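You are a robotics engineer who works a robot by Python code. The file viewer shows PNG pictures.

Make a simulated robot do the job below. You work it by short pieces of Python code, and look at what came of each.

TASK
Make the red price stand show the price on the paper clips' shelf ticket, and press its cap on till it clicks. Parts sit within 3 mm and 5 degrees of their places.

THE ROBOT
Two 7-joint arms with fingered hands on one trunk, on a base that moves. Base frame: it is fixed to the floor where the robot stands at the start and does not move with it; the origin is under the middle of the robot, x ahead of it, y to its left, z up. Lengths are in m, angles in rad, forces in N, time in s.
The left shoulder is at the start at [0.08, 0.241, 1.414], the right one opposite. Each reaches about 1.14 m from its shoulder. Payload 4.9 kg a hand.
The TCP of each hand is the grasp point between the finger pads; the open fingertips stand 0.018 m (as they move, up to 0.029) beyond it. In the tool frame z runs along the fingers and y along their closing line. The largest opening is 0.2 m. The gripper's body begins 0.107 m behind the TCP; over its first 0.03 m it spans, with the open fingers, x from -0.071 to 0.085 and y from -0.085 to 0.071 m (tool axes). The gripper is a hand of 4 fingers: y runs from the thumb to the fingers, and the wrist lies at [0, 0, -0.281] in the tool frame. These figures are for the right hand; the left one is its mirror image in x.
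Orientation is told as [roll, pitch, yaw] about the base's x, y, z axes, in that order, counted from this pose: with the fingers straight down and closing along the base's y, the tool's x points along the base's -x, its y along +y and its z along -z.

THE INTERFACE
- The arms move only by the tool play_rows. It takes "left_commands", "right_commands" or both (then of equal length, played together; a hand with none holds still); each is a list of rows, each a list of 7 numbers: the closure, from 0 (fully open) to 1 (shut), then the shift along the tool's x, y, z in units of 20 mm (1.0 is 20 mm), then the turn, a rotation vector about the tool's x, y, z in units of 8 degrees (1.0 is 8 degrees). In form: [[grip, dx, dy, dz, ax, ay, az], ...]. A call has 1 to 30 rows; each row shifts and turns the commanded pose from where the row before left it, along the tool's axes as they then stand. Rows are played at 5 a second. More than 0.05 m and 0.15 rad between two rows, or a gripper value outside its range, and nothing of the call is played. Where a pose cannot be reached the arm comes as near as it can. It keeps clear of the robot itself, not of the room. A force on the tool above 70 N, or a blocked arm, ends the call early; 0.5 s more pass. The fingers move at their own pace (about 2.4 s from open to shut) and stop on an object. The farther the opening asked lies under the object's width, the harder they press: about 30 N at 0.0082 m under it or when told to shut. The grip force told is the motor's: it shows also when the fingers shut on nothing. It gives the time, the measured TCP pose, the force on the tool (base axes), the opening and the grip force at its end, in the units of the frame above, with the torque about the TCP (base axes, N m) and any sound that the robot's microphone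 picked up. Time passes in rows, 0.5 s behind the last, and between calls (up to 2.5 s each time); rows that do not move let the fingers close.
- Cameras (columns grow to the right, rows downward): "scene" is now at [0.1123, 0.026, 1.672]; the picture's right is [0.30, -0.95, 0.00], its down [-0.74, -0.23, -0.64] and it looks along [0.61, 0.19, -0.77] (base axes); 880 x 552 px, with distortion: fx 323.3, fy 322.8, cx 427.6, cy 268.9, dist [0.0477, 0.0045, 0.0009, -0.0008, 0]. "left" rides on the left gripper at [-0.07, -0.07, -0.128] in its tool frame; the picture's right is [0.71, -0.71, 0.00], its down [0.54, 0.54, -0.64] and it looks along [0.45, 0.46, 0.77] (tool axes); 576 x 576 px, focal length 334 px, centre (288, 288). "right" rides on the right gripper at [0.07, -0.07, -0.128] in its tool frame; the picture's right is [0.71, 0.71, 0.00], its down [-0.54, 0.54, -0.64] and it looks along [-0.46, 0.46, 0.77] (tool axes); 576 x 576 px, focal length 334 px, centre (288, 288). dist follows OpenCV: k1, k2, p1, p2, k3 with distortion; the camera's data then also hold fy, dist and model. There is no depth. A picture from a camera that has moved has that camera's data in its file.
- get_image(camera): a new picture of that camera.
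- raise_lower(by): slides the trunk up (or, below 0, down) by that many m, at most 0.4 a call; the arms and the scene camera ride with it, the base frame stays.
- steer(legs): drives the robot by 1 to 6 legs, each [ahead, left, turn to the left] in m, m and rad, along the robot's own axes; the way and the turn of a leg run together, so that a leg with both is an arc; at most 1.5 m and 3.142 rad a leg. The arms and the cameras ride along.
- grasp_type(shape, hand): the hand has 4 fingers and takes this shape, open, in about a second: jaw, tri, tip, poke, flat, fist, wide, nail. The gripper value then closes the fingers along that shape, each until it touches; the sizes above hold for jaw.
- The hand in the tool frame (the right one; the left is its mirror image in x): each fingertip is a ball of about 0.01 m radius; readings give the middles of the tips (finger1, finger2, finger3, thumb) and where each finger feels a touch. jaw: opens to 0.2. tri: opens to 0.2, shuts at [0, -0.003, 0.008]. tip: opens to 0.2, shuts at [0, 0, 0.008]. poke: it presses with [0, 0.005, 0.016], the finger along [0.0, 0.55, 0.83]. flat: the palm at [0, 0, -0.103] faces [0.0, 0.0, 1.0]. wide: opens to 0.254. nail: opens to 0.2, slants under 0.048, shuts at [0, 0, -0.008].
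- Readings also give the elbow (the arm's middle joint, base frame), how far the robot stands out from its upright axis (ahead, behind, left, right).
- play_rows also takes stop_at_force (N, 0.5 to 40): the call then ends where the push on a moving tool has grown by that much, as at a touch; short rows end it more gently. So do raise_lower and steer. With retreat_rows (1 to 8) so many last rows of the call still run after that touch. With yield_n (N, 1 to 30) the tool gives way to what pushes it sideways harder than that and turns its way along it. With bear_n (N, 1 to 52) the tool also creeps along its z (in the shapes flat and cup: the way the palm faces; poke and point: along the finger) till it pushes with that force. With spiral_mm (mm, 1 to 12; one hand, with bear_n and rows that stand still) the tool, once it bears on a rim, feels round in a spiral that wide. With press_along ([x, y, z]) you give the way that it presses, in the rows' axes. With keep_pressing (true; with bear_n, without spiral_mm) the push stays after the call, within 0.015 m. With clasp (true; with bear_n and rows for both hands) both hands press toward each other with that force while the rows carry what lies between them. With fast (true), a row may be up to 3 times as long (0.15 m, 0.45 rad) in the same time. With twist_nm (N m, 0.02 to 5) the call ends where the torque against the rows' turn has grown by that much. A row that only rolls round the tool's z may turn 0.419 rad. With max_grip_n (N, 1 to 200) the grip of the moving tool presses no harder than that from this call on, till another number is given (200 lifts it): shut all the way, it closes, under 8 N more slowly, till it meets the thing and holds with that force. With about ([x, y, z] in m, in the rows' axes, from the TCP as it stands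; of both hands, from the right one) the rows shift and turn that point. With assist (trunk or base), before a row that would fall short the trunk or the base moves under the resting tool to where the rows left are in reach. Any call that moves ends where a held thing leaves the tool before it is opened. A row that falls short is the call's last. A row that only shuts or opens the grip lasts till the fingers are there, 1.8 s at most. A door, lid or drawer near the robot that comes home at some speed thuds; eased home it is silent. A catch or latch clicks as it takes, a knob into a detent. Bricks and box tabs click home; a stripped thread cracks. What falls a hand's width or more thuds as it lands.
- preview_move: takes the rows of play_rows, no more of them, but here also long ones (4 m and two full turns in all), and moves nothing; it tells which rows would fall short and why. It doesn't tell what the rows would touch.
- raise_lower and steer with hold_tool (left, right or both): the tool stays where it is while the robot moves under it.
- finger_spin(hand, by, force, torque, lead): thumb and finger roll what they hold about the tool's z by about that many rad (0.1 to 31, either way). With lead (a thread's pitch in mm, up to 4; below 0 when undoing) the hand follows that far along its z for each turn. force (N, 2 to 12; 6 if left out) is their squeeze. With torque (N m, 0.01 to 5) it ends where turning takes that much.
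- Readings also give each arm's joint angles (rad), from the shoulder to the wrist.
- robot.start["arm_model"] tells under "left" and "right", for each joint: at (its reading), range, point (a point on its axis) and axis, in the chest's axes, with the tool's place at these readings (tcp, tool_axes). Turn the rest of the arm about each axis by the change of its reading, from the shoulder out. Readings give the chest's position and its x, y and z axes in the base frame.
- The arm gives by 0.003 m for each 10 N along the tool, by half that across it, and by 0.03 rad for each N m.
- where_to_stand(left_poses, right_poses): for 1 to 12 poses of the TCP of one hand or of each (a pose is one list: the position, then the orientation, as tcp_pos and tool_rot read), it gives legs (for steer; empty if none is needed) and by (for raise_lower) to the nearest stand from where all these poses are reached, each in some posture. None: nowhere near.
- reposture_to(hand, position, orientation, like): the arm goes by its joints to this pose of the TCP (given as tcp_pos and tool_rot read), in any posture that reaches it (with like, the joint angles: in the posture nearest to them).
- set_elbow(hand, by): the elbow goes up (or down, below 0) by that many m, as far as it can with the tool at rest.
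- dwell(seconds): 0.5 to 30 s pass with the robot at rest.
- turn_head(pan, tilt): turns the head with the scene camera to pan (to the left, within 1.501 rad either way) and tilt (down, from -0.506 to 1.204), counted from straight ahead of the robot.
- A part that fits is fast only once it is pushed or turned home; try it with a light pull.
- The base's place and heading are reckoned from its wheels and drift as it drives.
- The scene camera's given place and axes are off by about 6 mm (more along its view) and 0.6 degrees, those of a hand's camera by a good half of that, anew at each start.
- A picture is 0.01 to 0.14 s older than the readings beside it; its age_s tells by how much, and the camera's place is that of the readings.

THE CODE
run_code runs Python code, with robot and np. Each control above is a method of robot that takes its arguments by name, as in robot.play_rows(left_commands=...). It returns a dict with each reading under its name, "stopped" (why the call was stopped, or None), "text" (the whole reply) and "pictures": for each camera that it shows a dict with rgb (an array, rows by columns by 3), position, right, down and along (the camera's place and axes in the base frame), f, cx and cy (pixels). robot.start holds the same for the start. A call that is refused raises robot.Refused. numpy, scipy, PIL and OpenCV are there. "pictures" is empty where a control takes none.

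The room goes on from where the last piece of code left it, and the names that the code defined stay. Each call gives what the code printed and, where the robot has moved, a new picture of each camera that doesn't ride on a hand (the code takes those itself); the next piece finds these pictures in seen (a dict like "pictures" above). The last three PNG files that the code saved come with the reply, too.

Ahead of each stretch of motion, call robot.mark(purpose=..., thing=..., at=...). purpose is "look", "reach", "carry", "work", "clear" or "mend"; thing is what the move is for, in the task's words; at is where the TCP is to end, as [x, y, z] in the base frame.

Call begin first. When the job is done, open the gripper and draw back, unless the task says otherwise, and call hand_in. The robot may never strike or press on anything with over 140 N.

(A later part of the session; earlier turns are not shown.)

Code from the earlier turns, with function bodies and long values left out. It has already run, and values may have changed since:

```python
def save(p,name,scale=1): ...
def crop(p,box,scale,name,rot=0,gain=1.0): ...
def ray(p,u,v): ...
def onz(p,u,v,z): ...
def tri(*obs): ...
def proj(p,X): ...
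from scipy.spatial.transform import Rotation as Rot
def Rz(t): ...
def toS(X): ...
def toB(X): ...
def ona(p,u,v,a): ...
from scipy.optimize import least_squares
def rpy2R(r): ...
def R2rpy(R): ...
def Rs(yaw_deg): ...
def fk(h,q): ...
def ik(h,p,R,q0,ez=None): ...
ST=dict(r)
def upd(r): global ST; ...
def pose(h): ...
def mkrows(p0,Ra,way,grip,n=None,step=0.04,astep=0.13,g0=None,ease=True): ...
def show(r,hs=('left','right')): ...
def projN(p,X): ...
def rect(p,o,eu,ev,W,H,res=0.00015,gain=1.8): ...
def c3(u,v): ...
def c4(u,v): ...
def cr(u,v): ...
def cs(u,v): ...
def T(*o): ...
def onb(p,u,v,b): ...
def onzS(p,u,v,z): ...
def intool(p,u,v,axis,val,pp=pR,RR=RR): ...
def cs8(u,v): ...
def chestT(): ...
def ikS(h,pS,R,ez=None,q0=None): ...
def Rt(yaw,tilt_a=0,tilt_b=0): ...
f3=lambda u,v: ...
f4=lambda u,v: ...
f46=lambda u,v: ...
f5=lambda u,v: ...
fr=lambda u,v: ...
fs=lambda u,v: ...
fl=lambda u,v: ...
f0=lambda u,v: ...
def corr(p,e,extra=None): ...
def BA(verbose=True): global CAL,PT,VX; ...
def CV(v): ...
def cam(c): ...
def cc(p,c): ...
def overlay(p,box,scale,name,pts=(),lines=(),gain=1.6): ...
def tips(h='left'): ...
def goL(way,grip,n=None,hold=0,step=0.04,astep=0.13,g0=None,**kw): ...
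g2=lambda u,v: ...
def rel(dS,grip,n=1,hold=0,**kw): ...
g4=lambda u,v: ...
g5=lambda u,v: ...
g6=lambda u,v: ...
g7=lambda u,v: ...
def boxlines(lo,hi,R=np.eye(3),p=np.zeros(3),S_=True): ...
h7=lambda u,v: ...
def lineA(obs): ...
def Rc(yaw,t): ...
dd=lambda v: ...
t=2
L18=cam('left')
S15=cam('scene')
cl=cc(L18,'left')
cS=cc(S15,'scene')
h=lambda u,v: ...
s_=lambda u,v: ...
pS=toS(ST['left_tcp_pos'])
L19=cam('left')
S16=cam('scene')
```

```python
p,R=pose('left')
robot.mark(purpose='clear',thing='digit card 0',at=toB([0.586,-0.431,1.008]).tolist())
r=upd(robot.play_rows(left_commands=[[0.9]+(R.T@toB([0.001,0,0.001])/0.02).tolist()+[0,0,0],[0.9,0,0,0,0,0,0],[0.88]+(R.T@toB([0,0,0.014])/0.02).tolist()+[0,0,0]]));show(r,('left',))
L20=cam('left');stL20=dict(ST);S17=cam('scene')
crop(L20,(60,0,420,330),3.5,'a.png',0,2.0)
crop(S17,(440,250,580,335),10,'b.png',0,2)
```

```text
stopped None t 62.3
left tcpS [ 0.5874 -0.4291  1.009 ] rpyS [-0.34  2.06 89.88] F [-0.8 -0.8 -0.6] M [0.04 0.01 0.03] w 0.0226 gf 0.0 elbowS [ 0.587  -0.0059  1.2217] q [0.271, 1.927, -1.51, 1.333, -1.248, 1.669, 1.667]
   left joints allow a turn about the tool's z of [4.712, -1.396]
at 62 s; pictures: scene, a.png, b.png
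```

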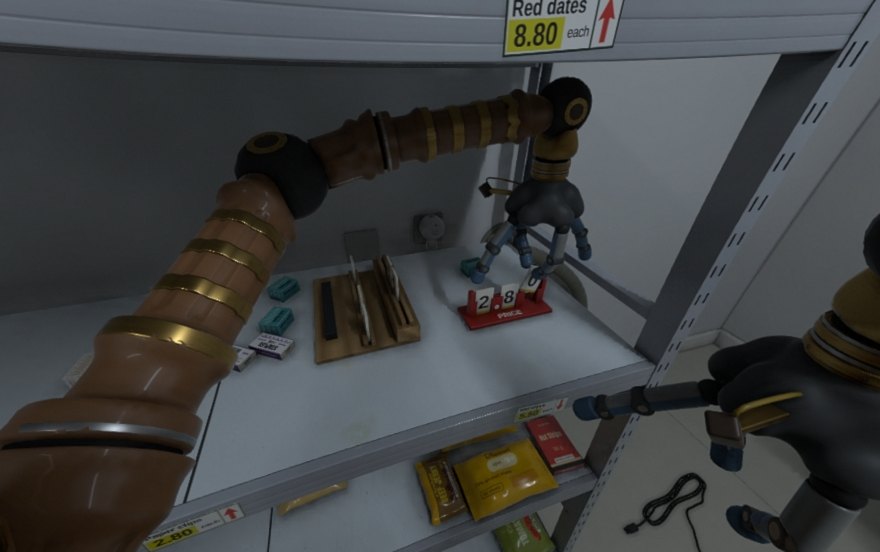

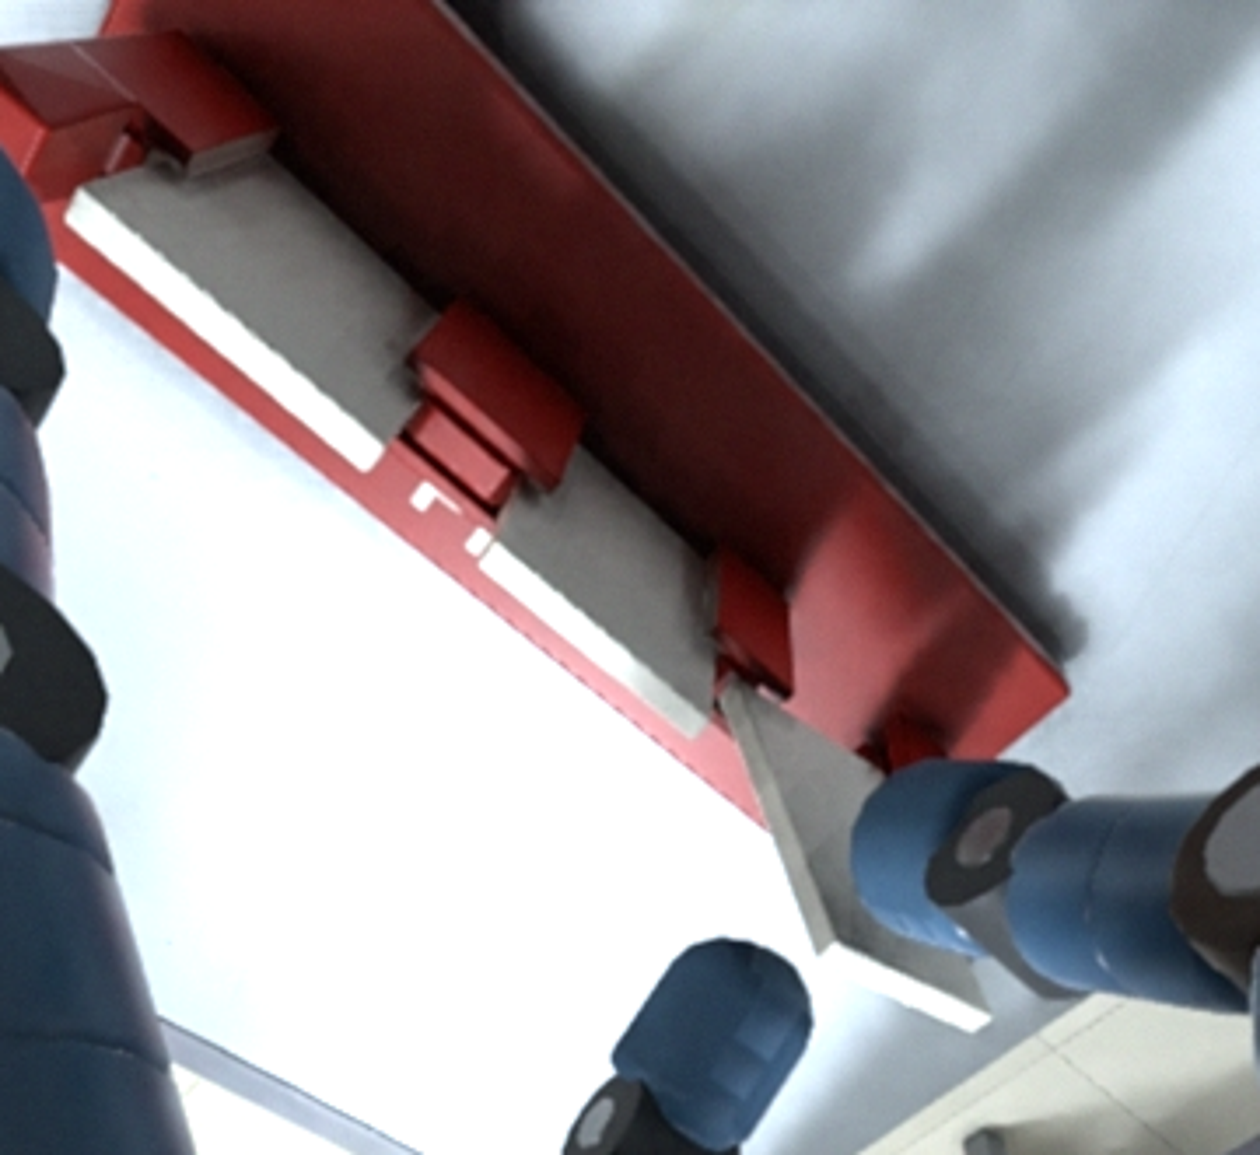

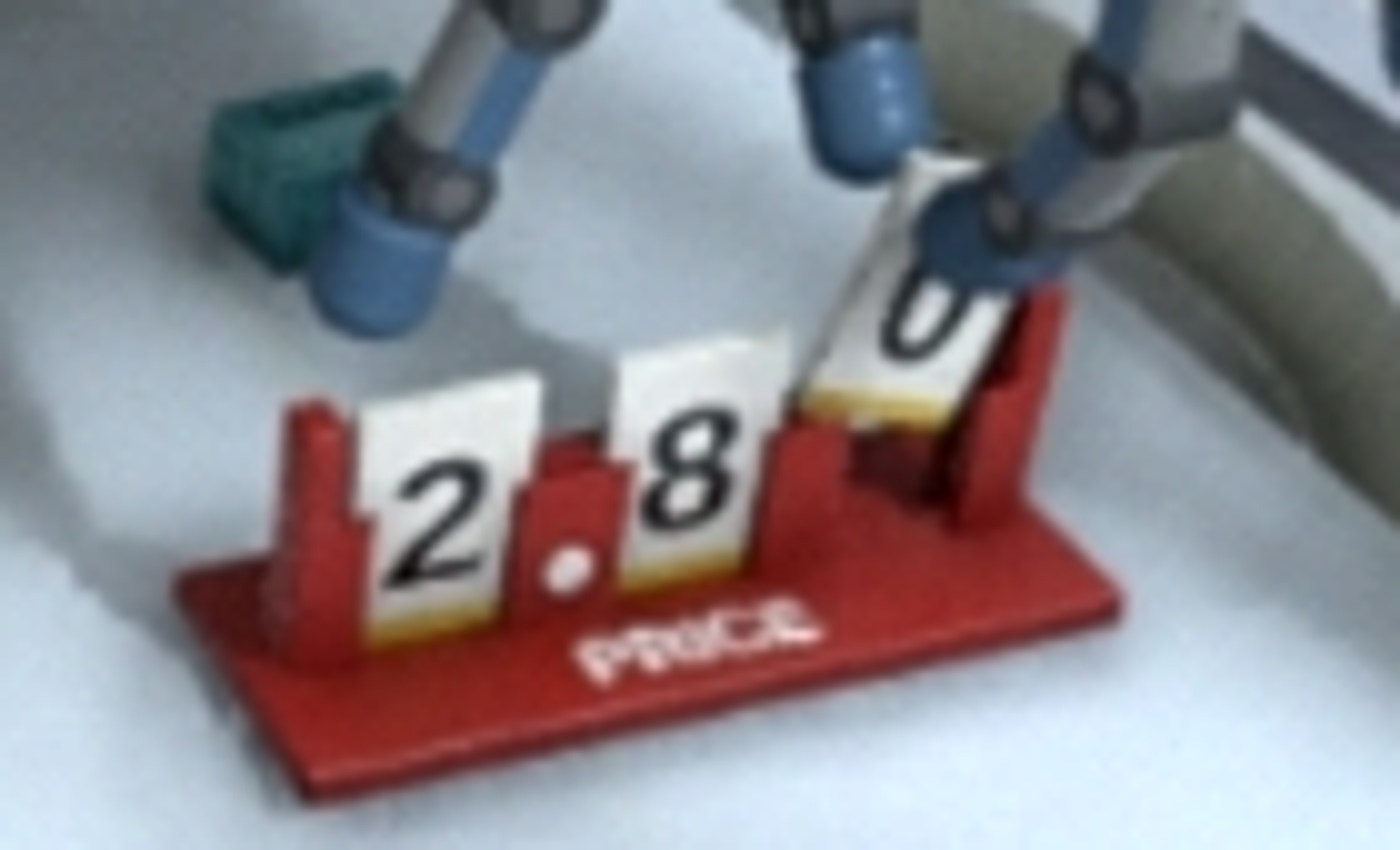

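```python
print(ST['left_fingertips'])
L21=cam('left');S18=cam('scene')
crop(L21,(230,170,380,310),8,'a.png',0,1.7)
crop(S18,(500,245,570,315),16,'b.png',0,1.8)
print(L21['age_s'],np.abs(L21['rgb'].astype(float)-L20['rgb']).mean())
```

```text
[[-0.1251, 0.0008, 0.002], [0.0005, 0.0171, 0.0071], [0.1248, 0.0, 0.0022], [0.0011, -0.0196, 0.0078]]
0.023 3.275950239519033
at 62 s; pictures: a.png, b.png
```

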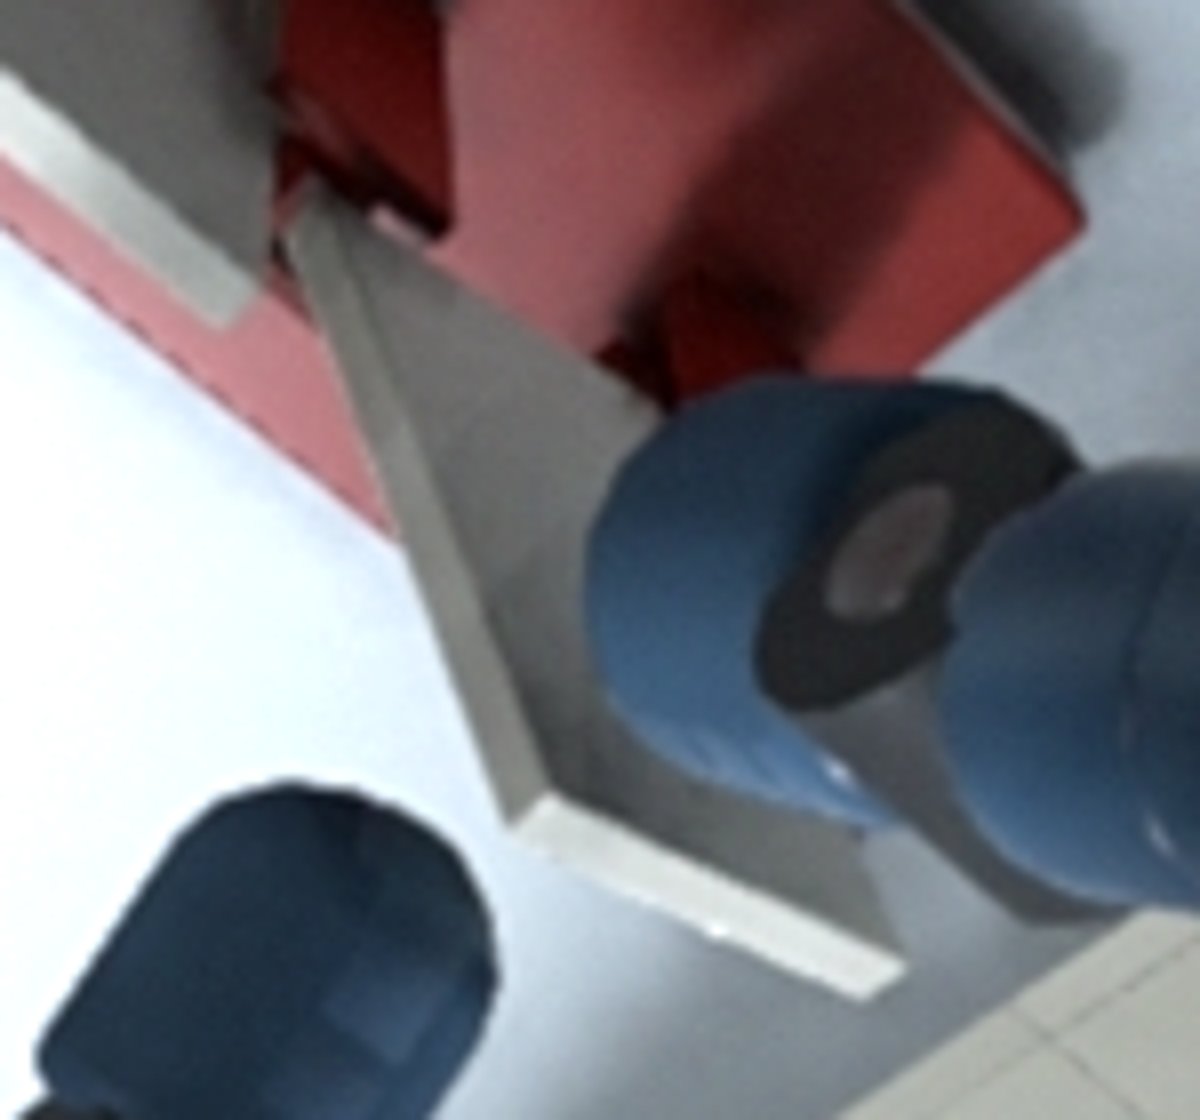

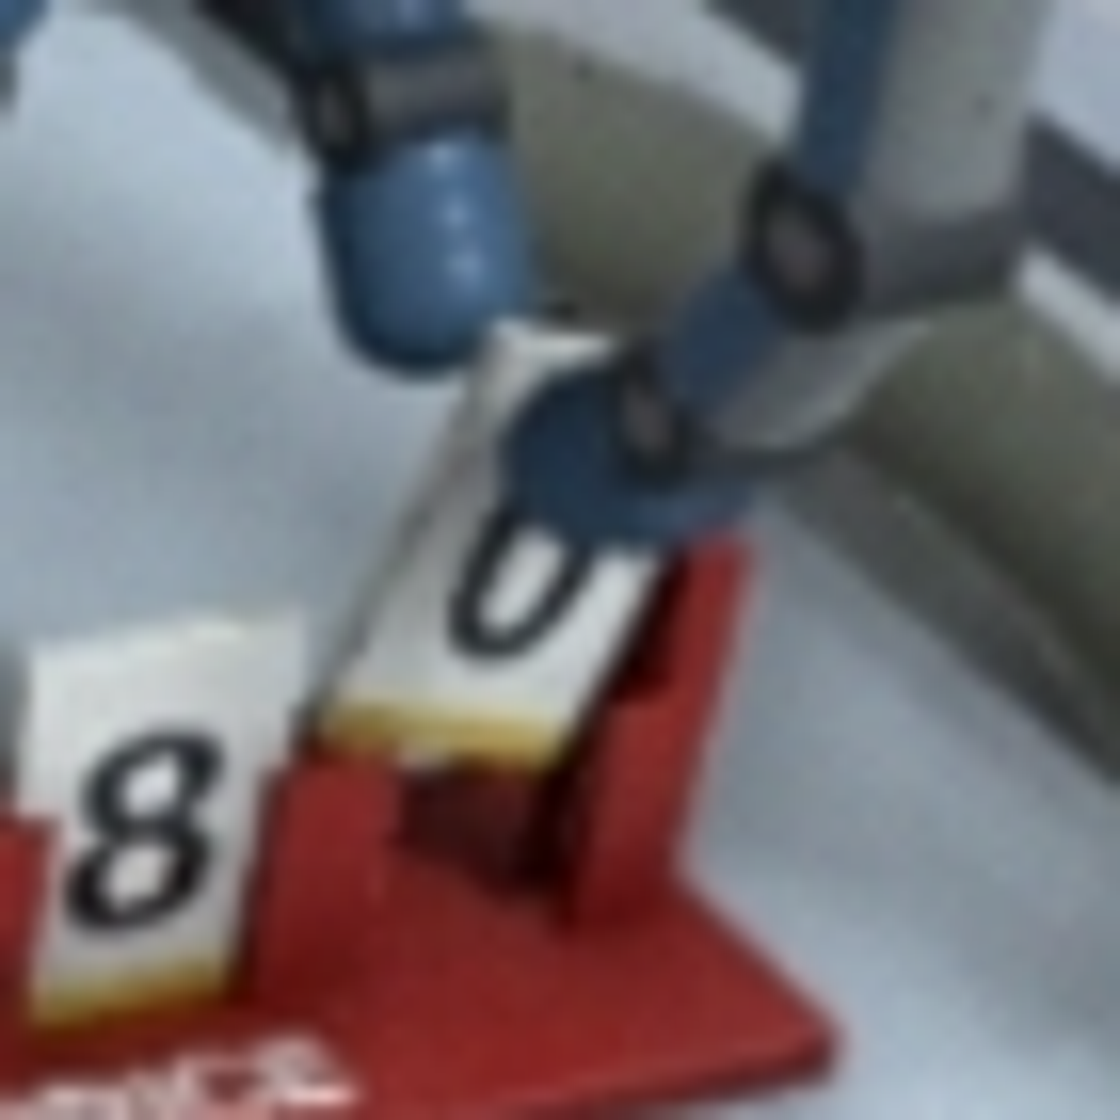

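```python
cl=cc(L21,'left');cS=cc(S18,'scene')
def fitcard(obs,x0):
    def pts(x,k):
        return x[:3]+Rot.from_rotvec(x[3:]).as_matrix()@np.array(k)*1.0
    def res(x): return np.concatenate([(proj(c,toB(pts(x,np.array(k)*[0.002,0.02,0.03])))-[u,v])/sg for c,u,v,k,sg in obs])
    s=least_squares(res,x0,x_scale=[.001]*3+[.02]*3);print('res',np.round(s.fun,1));return s.x,lambda k:pts(s.x,np.array(k)*[0.002,0.02,0.03])
H=lambda u,v,k:(cl,230+u/8,170+v/8,k,0.5)
Q=lambda u,v,k:(cS,500+u/16,245+v/16,k,0.5)
x,cp=fitcard([H(550,793,(1,1,1)),H(512,825,(-1,1,1)),H(905,968,(1,-1,1)),H(865,998,(-1,-1,1)),H(320,185,(1,1,-1)),H(288,235,(-1,1,-1)),Q(500,345,(-1,1,1)),Q(320,735,(-1,1,-1)),Q(548,772,(-1,-1,-1))],np.array([0.587,-0.435,0.975,0.3,0,0]))
print(x[:3],np.degrees(x[3:]))
for k in [(0,1,1),(0,-1,1),(0,1,-1),(0,-1,-1),(0,0,1)]: print(k,cp(k))
print([toS(t) for t in tips()])
```

```text
res [ 0.9 -0.9 -1.1  0.6  0.8  0.3  0.1  0.5  0.2  1.2 -0.9 -2.1  1.7 -0.2
 -0.4  1.   0.9 -0.2]
[ 0.5883 -0.4381  0.9723] [18.2983  1.1306 -0.3479]
(0, 1, 1) [ 0.5891 -0.4285  1.0071]
(0, -1, 1) [ 0.5887 -0.4665  0.9945]
(0, 1, -1) [ 0.5879 -0.4097  0.9501]
(0, -1, -1) [ 0.5876 -0.4477  0.9376]
(0, 0, 1) [ 0.5889 -0.4475  1.0008]
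[array([ 0.5869, -0.3042,  1.0025]), array([ 0.5704, -0.4298,  1.0018]), array([ 0.5872, -0.5539,  1.0113]), array([ 0.6071, -0.4305,  1.0014])]
at 62 s; pictures: none, as the robot has not moved
```

```python
Rg=Rc(90,-9)
pinch=np.array([0.5888,-0.4368,0.9975])
tcp=pinch-toS(Rg@[0,0,0.008])
robot.mark(purpose='mend',thing='digit card 0',at=toB(tcp).tolist())
p,R=pose('left')
rows=mkrows(p,R,[(toB(tcp),Rg)],0.88,n=4)
pv=robot.preview_move(left_commands=rows);print(pv['text'])
if pv['text'].startswith('every row is in reach'):
    r=upd(robot.play_rows(left_commands=rows,stop_at_force=4));show(r,('left',));print([toS(t) for t in tips()])
L22=cam('left');S19=cam('scene');stL22=dict(ST)
cl=cc(L22,'left')
overlay(cl,(220,170,380,330),7,'a.png',pts=[toB(cp(k)) for k in [(1,1,1),(-1,1,1),(1,-1,1),(-1,-1,1),(1,1,-1),(-1,1,-1)]],gain=1.7)
crop(S19,(470,225,640,325),8,'b.png',0,1.8)
```

```text
every row is in reach
left fingertips at the last pose, as now bent (base frame): [[0.665, 0.056, 1.023], [0.717, -0.057, 0.998], [0.799, -0.152, 0.984], [0.749, -0.037, 0.998]]
stopped None t 63.5
left tcpS [ 0.5884 -0.4382  1.0063] rpyS [ 0.29 -8.77 89.77] F [-0.7 -0.5  0.3] M [ 0.05 -0.05 -0.02] w 0.0244 gf 0.0 elbowS [ 0.553  -0.0672  1.2192] q [0.103, 1.929, -1.604, 1.098, -1.232, 1.852, 1.585]
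   left joints allow a turn about the tool's z of [4.538, -1.571]
[array([ 0.5893, -0.2958,  1.0413]), array([ 0.566 , -0.4364,  0.9984]), array([ 0.5883, -0.5846,  0.9977]), array([ 0.6105, -0.4373,  0.9983])]
at 63 s; pictures: scene, a.png, b.png
```

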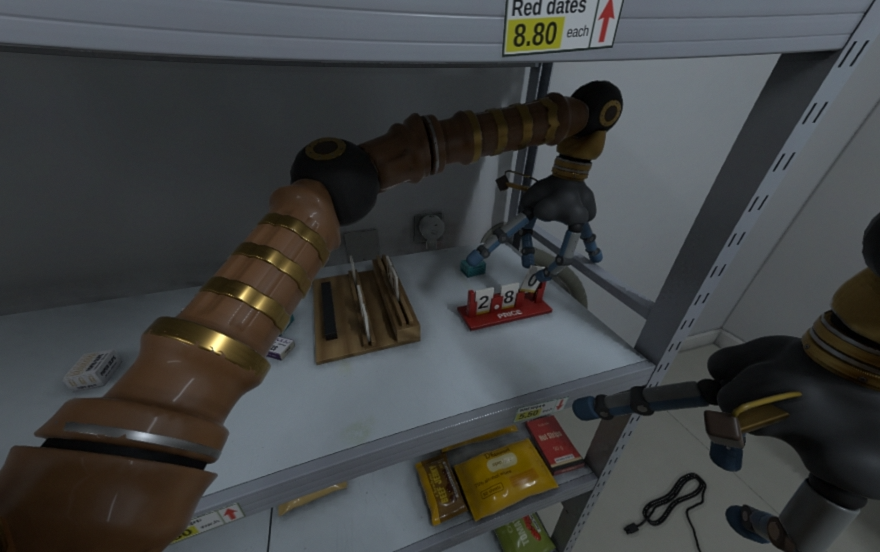

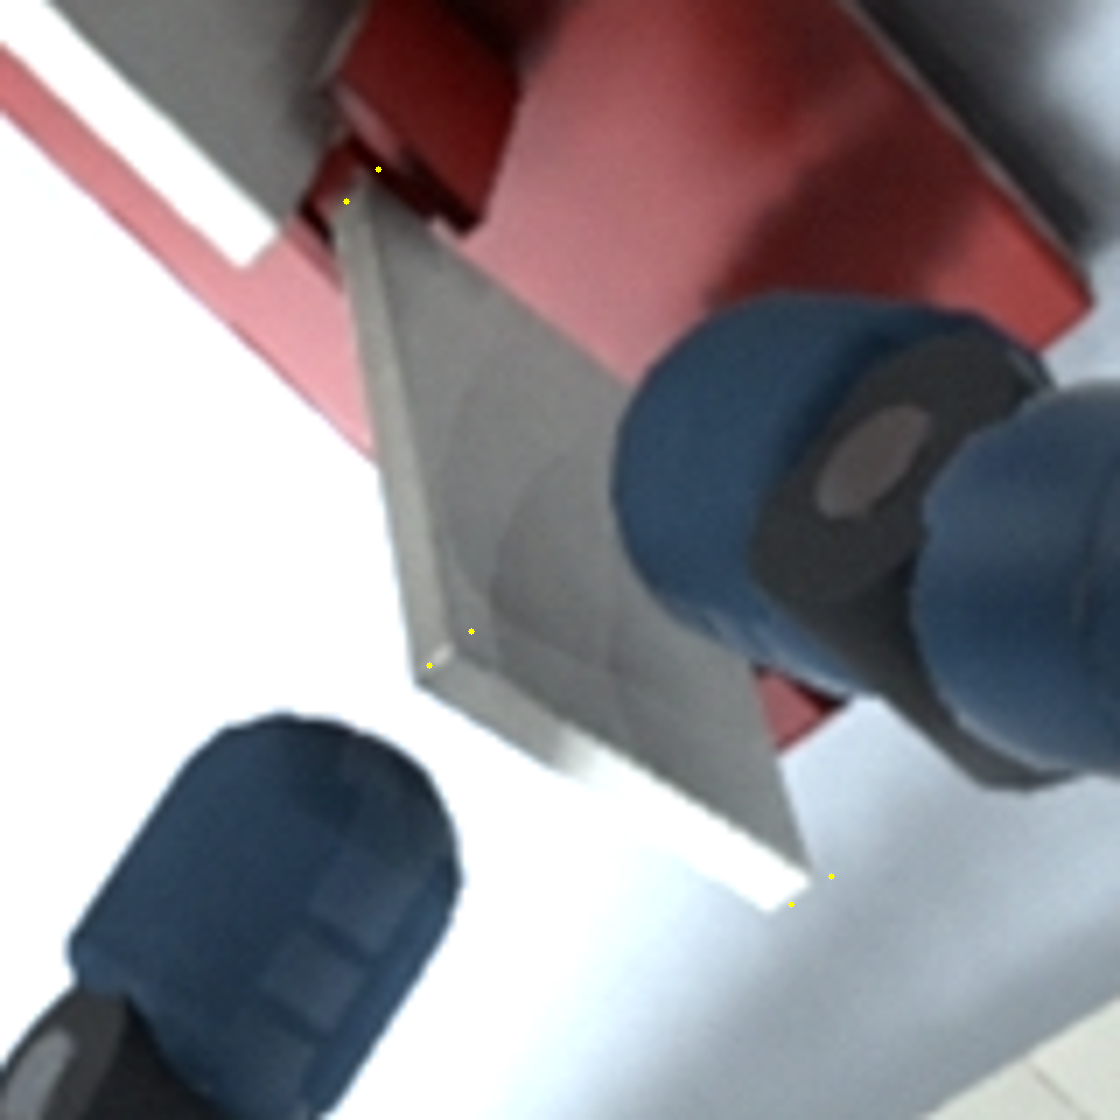

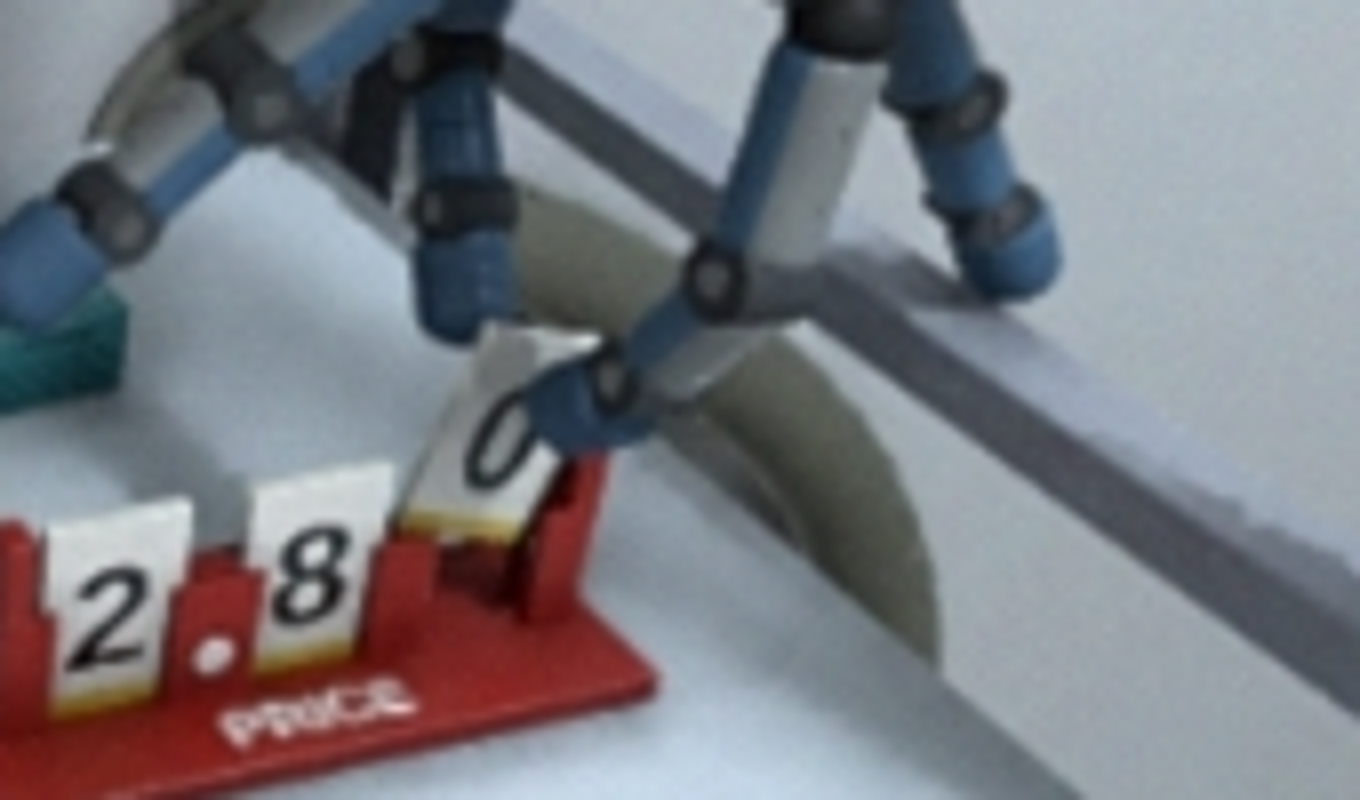

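```python
p,R=pose('left')
Rg=Rc(89.9,-9.6);tcp=np.array([0.5874,-0.4368,0.9973])-toS(Rg@[0,0,0.008])
robot.mark(purpose='mend',thing='digit card 0',at=toB(tcp+[0,0,0.016]).tolist())
rows=mkrows(p,R,[(toB(tcp),Rg)],0.88,n=1)
dd=lambda v:(Rg.T@toB(v)/0.02).tolist()+[0,0,0]
rows+=[[1,0,0,0,0,0,0],[1]+dd([0,0,0.008]),[1]+dd([0,0,0.0065])]
r=upd(robot.play_rows(left_commands=rows,max_grip_n=10));show(r,('left',));print([toS(t) for t in tips()])
L23=cam('left');S20=cam('scene');stL23=dict(ST)
crop(L23,(220,170,380,330),7,'a.png',0,1.7)
crop(S20,(500,235,580,315),14,'b.png',0,1.8)
```

```text
stopped None t 65.7
left tcpS [ 0.5895 -0.4386  1.0183] rpyS [ 0.   -9.74 89.77] F [-0.4  0.  -0.3] M [0.03 0.01 0.  ] w 0.002 gf 9.8 elbowS [ 0.5448 -0.0796  1.2254] q [0.079, 1.941, -1.611, 1.056, -1.23, 1.883, 1.566]
   left_touch [None, [-0.0005, 0.003, 0.0076], None, [-0.001, -0.0029, 0.0067]]
   left joints allow a turn about the tool's z of [4.538, -1.571]
[array([ 0.5902, -0.3159,  1.0376]), array([ 0.5799, -0.4372,  1.0104]), array([ 0.5891, -0.5648,  0.9966]), array([ 0.5983, -0.4375,  1.0112])]
at 66 s; pictures: scene, a.png, b.png
```

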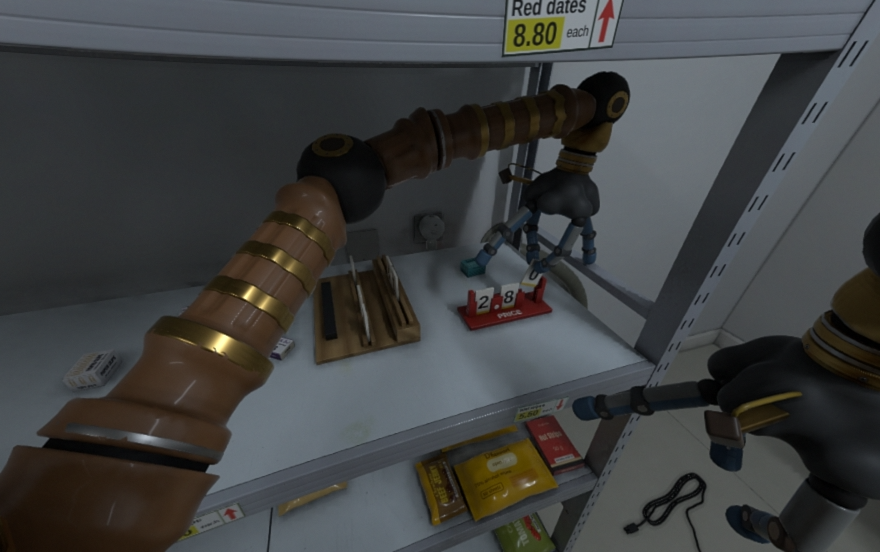

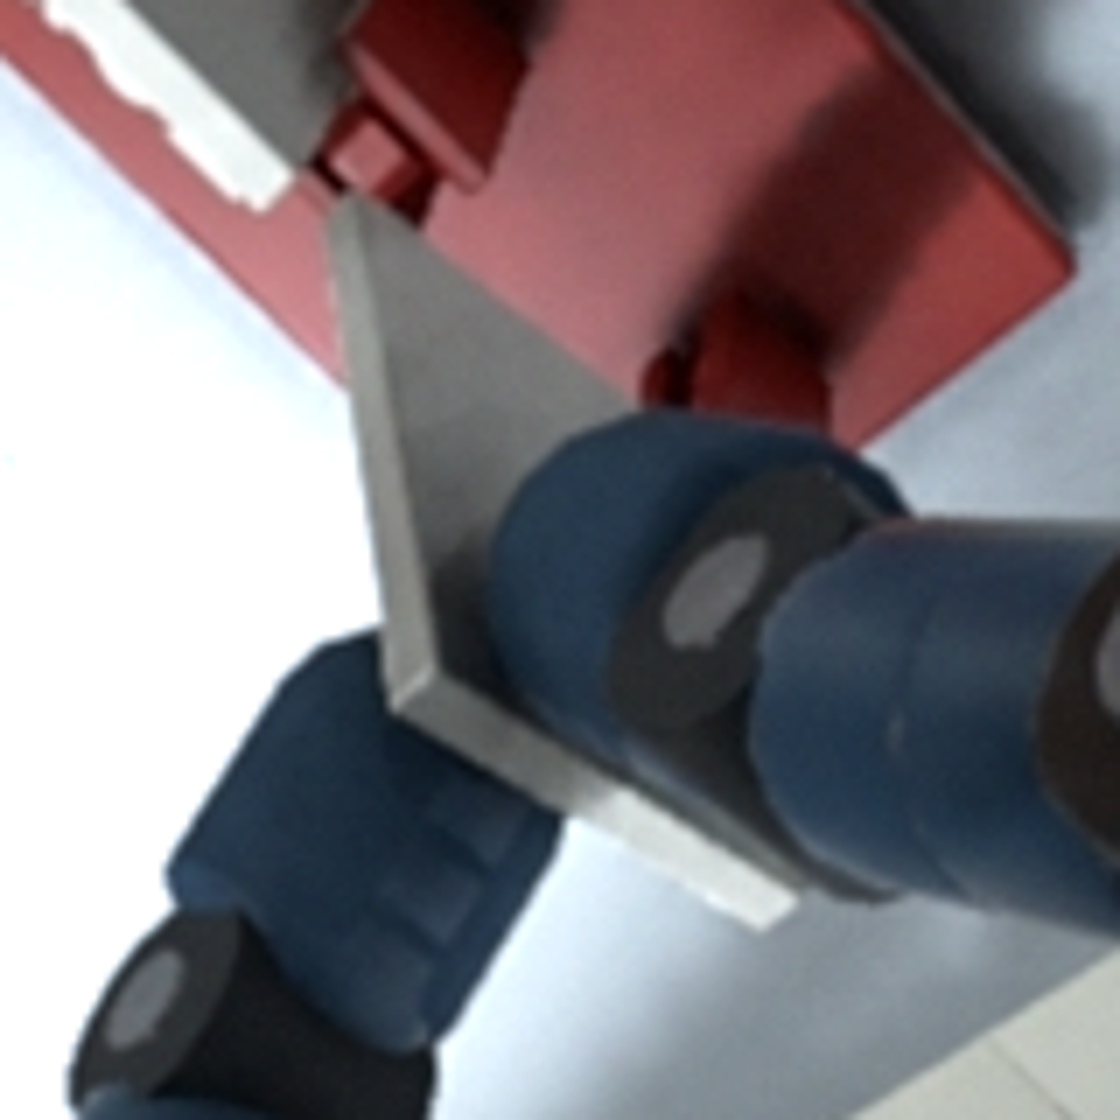

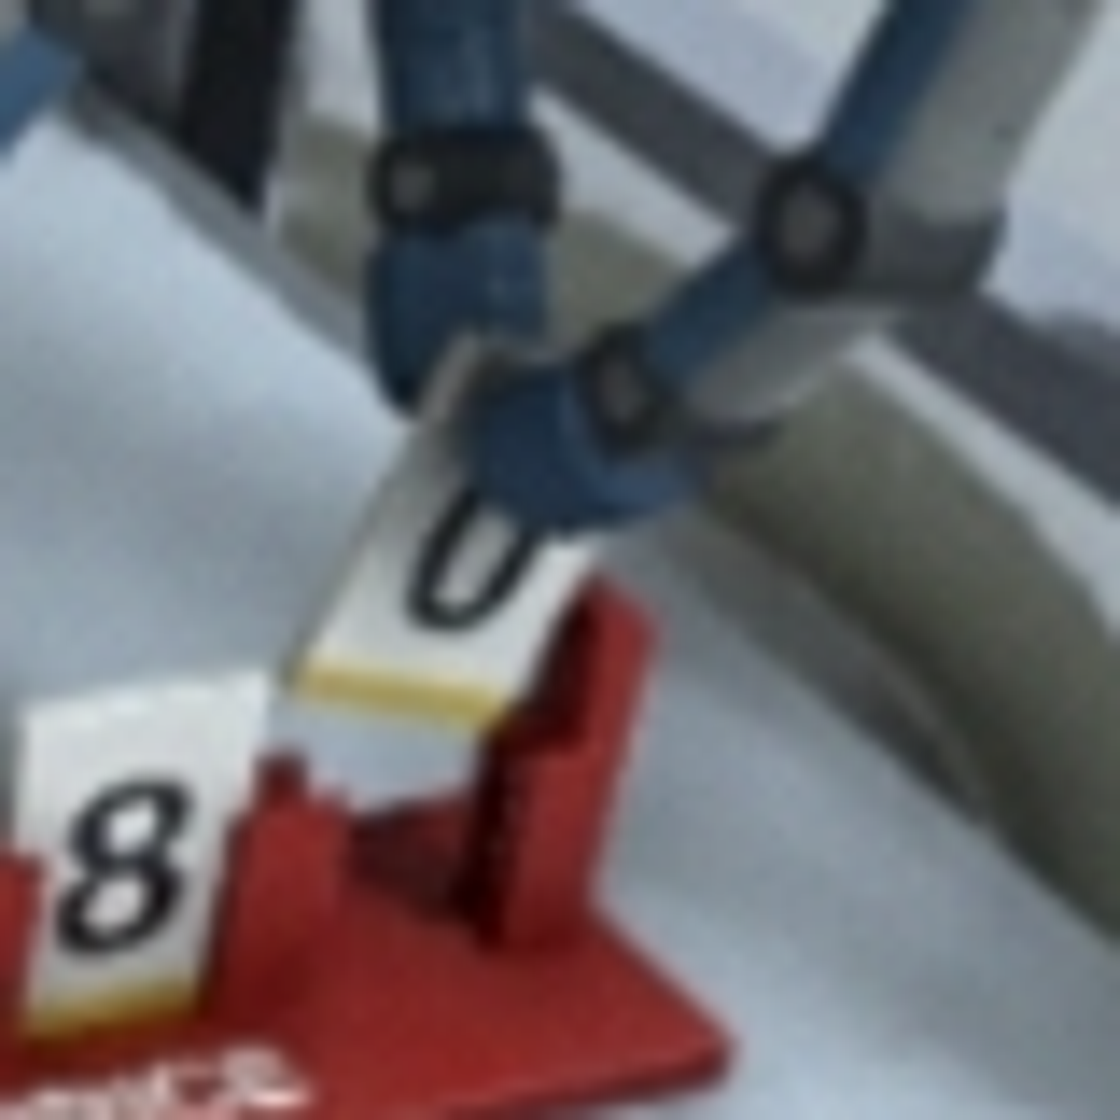

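```python
cl=cc(L23,'left');cS=cc(S20,'scene')
H=lambda u,v,k:(cl,220+u/7,170+v/7,k,0.5)
Q=lambda u,v,k:(cS,500+u/14,235+v/14,k,0.5)
x,cp=fitcard([H(436,670,(1,1,1)),H(390,711,(-1,1,1)),H(802,898,(1,-1,1)),H(761,933,(-1,-1,1)),H(354,191,(1,1,-1)),H(324,222,(-1,1,-1)),Q(470,348,(-1,1,1)),Q(297,693,(-1,1,-1)),Q(502,730,(-1,-1,-1))],np.array([0.587,-0.435,0.985,0.3,0,0]))
print(x[:3],np.degrees(x[3:]))
for k in [(0,1,1),(0,-1,1),(0,1,-1),(0,-1,-1)]: print(k,cp(k))
h=lambda u,v:(cl,220+u/7,170+v/7)
for nm,u,v,z in [('P2 back lip R',490,180,0.9502),('P2 back lip L',350,40,0.9502),('web R back',410,158,0.948),('web R front',375,192,0.948),('stand BR',1077,268,0.911)]: print(nm,onzS(*h(u,v),z))
p23,R23=pose('left')
CT={k:R23.T@(toB(cp(k))-p23) for k in [(0,1,1),(0,-1,1),(0,1,-1),(0,-1,-1)]}
print(CT)
```

```text
res [-1.   0.4  0.6 -1.6  0.5  2.2  1.  -0.  -0.2 -0.4 -0.6 -0.3  1.4  0.5
 -0.8  1.5 -0.7  0.4]
[ 0.5881 -0.4387  0.9873] [19.721  -0.2635  0.2591]
(0, 1, 1) [ 0.5879 -0.43    1.0223]
(0, -1, 1) [ 0.5881 -0.4677  1.0088]
(0, 1, -1) [ 0.5881 -0.4098  0.9658]
(0, -1, -1) [ 0.5883 -0.4474  0.9523]
P2 back lip R [ 0.5945 -0.4194  0.9502]
P2 back lip L [ 0.5942 -0.402   0.9502]
web R back [ 0.5899 -0.4132  0.948 ]
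web R front [ 0.5852 -0.4132  0.948 ]
stand BR [ 0.622  -0.4749  0.911 ]
{(0, 1, 1): array([-0.0091,  0.0017, -0.0025]), (0, -1, 1): array([0.0303, 0.0013, 0.0045]), (0, 1, -1): array([-0.0195,  0.0016,  0.0566]), (0, -1, -1): array([0.0199, 0.0012, 0.0636])}
at 66 s; pictures: none, as the robot has not moved
```

```python
Rg=Rc(89.8,5)
tcp=np.array([0.5877,-0.4538,0.9545])-toS(Rg@CT[(0,-1,-1)])
print('tcp',tcp,[ (k,tcp+toS(Rg@v)) for k,v in CT.items()])
robot.mark(purpose='mend',thing='digit card 0',at=toB(tcp).tolist())
goL([(tcp,Rg)],1.0,n=6)
print([toS(t) for t in tips()])
L24=cam('left');S21=cam('scene');stL24=dict(ST)
crop(L24,(220,150,380,330),6,'a.png',0,1.7)
crop(S21,(500,235,580,315),14,'b.png',0,1.8)
```

```text
tcp [ 0.589  -0.4284  1.0161] [((0, 1, 1), array([ 0.5873, -0.4192,  1.0177])), ((0, -1, 1), array([ 0.5875, -0.459 ,  1.0143])), ((0, 1, -1), array([ 0.5875, -0.414 ,  0.958 ])), ((0, -1, -1), array([ 0.5877, -0.4538,  0.9545]))]
stopped None t 67.5
left tcpS [ 0.5865 -0.4291  1.0166] rpyS [-0.11  5.16 90.06] F [ 0.7  0.5 -0.5] M [-0.01  0.01  0.03] w 0.002 gf 10.3 elbowS [0.5912 0.0096 1.227 ] q [0.307, 1.932, -1.487, 1.377, -1.244, 1.625, 1.684]
   left_touch [None, [0.0002, 0.0038, 0.0079], None, [0.0007, -0.0021, 0.0074]]
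   left joints allow a turn about the tool's z of [4.712, -1.396]
[array([ 0.5857, -0.3137,  1.0009]), array([ 0.5769, -0.4298,  1.0086]), array([ 0.5864, -0.5449,  1.0204]), array([ 0.5953, -0.4298,  1.0095])]
at 68 s; pictures: scene, a.png, b.png
```

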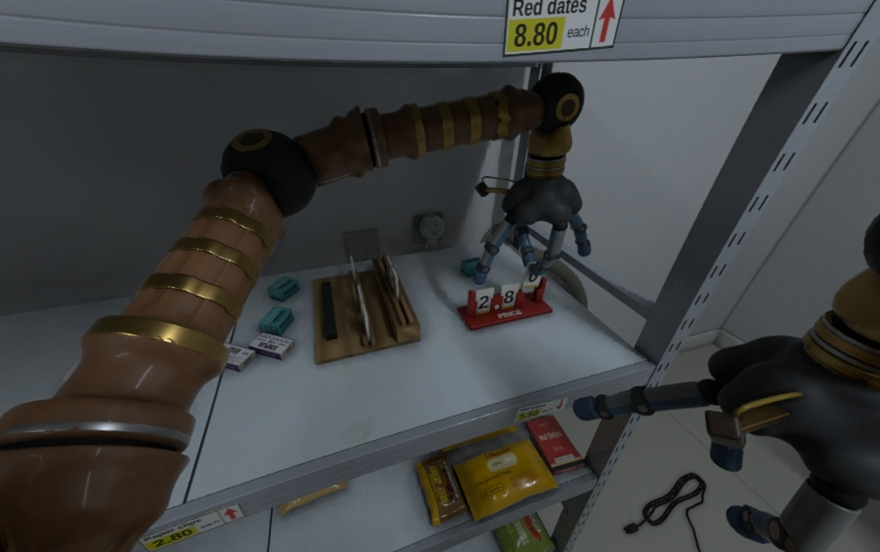

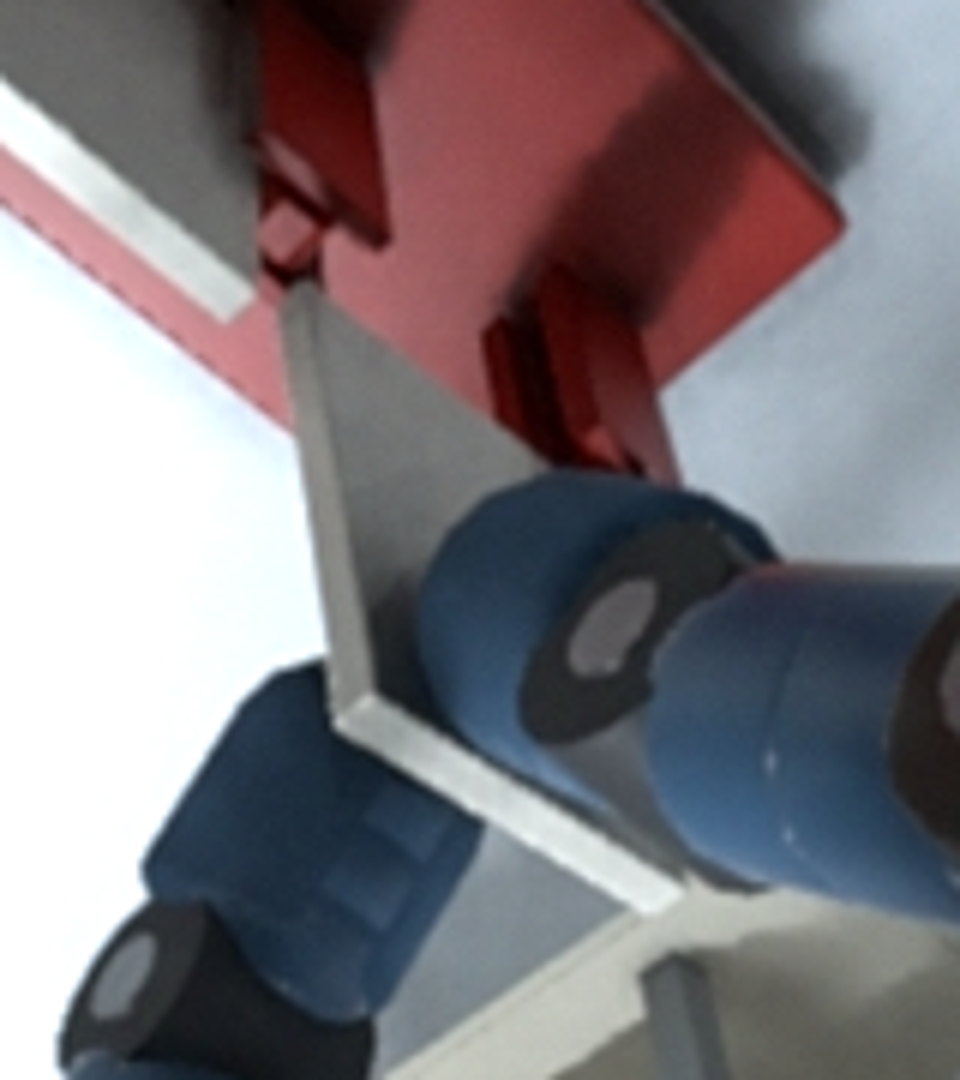

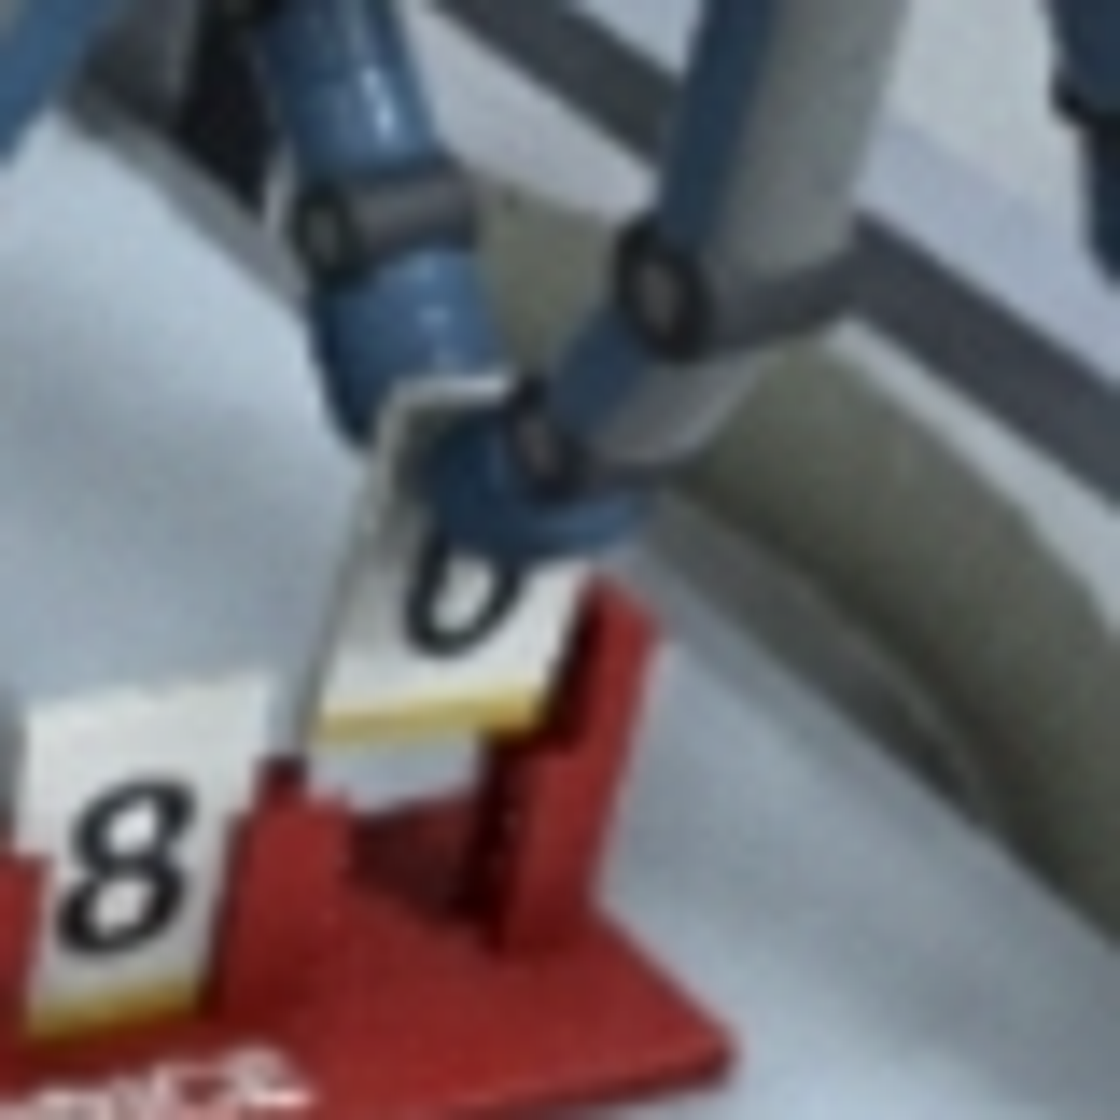

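```python
cl=cc(L24,'left');cS=cc(S21,'scene')
H=lambda u,v,k:(cl,220+u/6,150+v/6,k,0.5)
Q=lambda u,v,k:(cS,500+u/14,235+v/14,k,0.5)
x,cp=fitcard([H(373,694,(1,1,1)),H(334,727,(-1,1,1)),H(686,889,(1,-1,1)),H(651,917,(-1,-1,1)),H(305,278,(1,1,-1)),H(278,305,(-1,1,-1)),Q(395,400,(-1,1,1)),Q(312,752,(-1,1,-1)),Q(532,727,(-1,-1,-1))],np.array([0.587,-0.435,0.985,0.1,0,0]))
print(x[:3],np.degrees(x[3:]))
for k in [(0,1,1),(0,-1,1),(0,1,-1),(0,-1,-1)]: print(k,cp(k))
h=lambda u,v:(cl,220+u/6,150+v/6)
for nm,u,v,z in [('P2 back lip R',388,238,0.9502),('P2 back lip L',268,130,0.9502),('web R back',322,228,0.948),('web R front',288,265,0.948),('R lip L',592,428,0.9502),('R lip/post',640,462,0.9502),('stand BR',848,228,0.911)]: print(nm,onzS(*h(u,v),z))
print('BL back',onzS(*h(305,278),0.958),'edge',onzS(*h(548,468),0.9555))
```

```text
res [-0.9  0.1  0.5 -1.3  0.6  2.   1.1  0.4 -0.4 -0.3 -0.4 -0.3  1.2  1.5
 -1.5  1.1 -0.2  0.6]
[ 0.5859 -0.4339  0.9849] [ 5.0397 -0.6469  0.3714]
(0, 1, 1) [ 0.5855 -0.4166  1.0165]
(0, -1, 1) [ 0.5858 -0.4565  1.013 ]
(0, 1, -1) [ 0.5861 -0.4114  0.9567]
(0, -1, -1) [ 0.5864 -0.4512  0.9532]
P2 back lip R [ 0.5946 -0.4172  0.9502]
P2 back lip L [ 0.5948 -0.4008  0.9502]
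web R back [ 0.5902 -0.4124  0.948 ]
web R front [ 0.5848 -0.4126  0.948 ]
R lip L [ 0.5939 -0.4493  0.9502]
R lip/post [ 0.5946 -0.4565  0.9502]
stand BR [ 0.6217 -0.4738  0.911 ]
BL back [ 0.5886 -0.411   0.958 ] edge [ 0.589  -0.4465  0.9555]
at 68 s; pictures: none, as the robot has not moved
```

```python
robot.mark(purpose='mend',thing='digit card 0',at=toB([0.5877,-0.4295,0.998]).tolist())
r=rel([0.0014,-0.0011,-0.003],1.0,n=1)
pS=toS(ST['left_tcp_pos'])
if r['stopped'] is None and abs(pS[0]-0.5877)<0.0015 and abs(pS[1]+0.430)<0.0015:
    p,R=pose('left')
    dz=(0.9988-pS[2])
    rows=[[1.0]+(R.T@toB([0.5882-pS[0],-0.4302-pS[1],dz/5])/0.02).tolist()+[0,0,0]]+[[1.0]+(R.T@toB([0,0,dz/5])/0.02).tolist()+[0,0,0]]*4
    r=upd(robot.play_rows(left_commands=rows,stop_at_force=3.5));show(r,('left',))
print([toS(t) for t in tips()])
L25=cam('left');S22=cam('scene');stL25=dict(ST)
crop(L25,(220,150,380,330),6,'a.png',0,1.7)
crop(S22,(450,235,580,325),10,'b.png',0,1.8)
```

```text
stopped None t 68.2
left tcpS [ 0.589  -0.4314  1.013 ] rpyS [ 0.    5.04 90.06] F [-0.4  0.4  0.1] M [ 0.02 -0.    0.06] w 0.002 gf 9.9 elbowS [0.59   0.0064 1.2218] q [0.302, 1.927, -1.492, 1.368, -1.246, 1.625, 1.679]
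   left_touch [None, [0.0001, 0.0028, 0.0083], None, [-0.0001, -0.0023, 0.0063]]
   left joints allow a turn about the tool's z of [4.712, -1.396]
stopped stopped in row 5 (left hand): the force on the tool changed by as much as was asked; the commanded pose now lies on the row's line, as far along as the tool got t 69.6
left tcpS [ 0.5873 -0.4289  1.0067] rpyS [ 0.    5.16 90.06] F [ 0.1 -0.9  1.7] M [0.02 0.05 0.01] w 0.0019 gf 9.7 elbowS [0.5918 0.0073 1.2222] q [0.309, 1.923, -1.494, 1.382, -1.25, 1.614, 1.684]
   left_touch [None, [-0.0005, 0.0036, 0.0078], None, [0.0001, -0.002, 0.0071]]
   left joints allow a turn about the tool's z of [4.712, -1.396]
   stopped in row 5 (left hand) the force on the tool changed by as much as was asked; the commanded pose now lies on the row's line, as far along as the tool got
[array([ 0.5865, -0.3136,  0.991 ]), array([ 0.5777, -0.4296,  0.9987]), array([ 0.5872, -0.5447,  1.0105]), array([ 0.5961, -0.4296,  0.9995])]
at 70 s; pictures: scene, a.png, b.png
```

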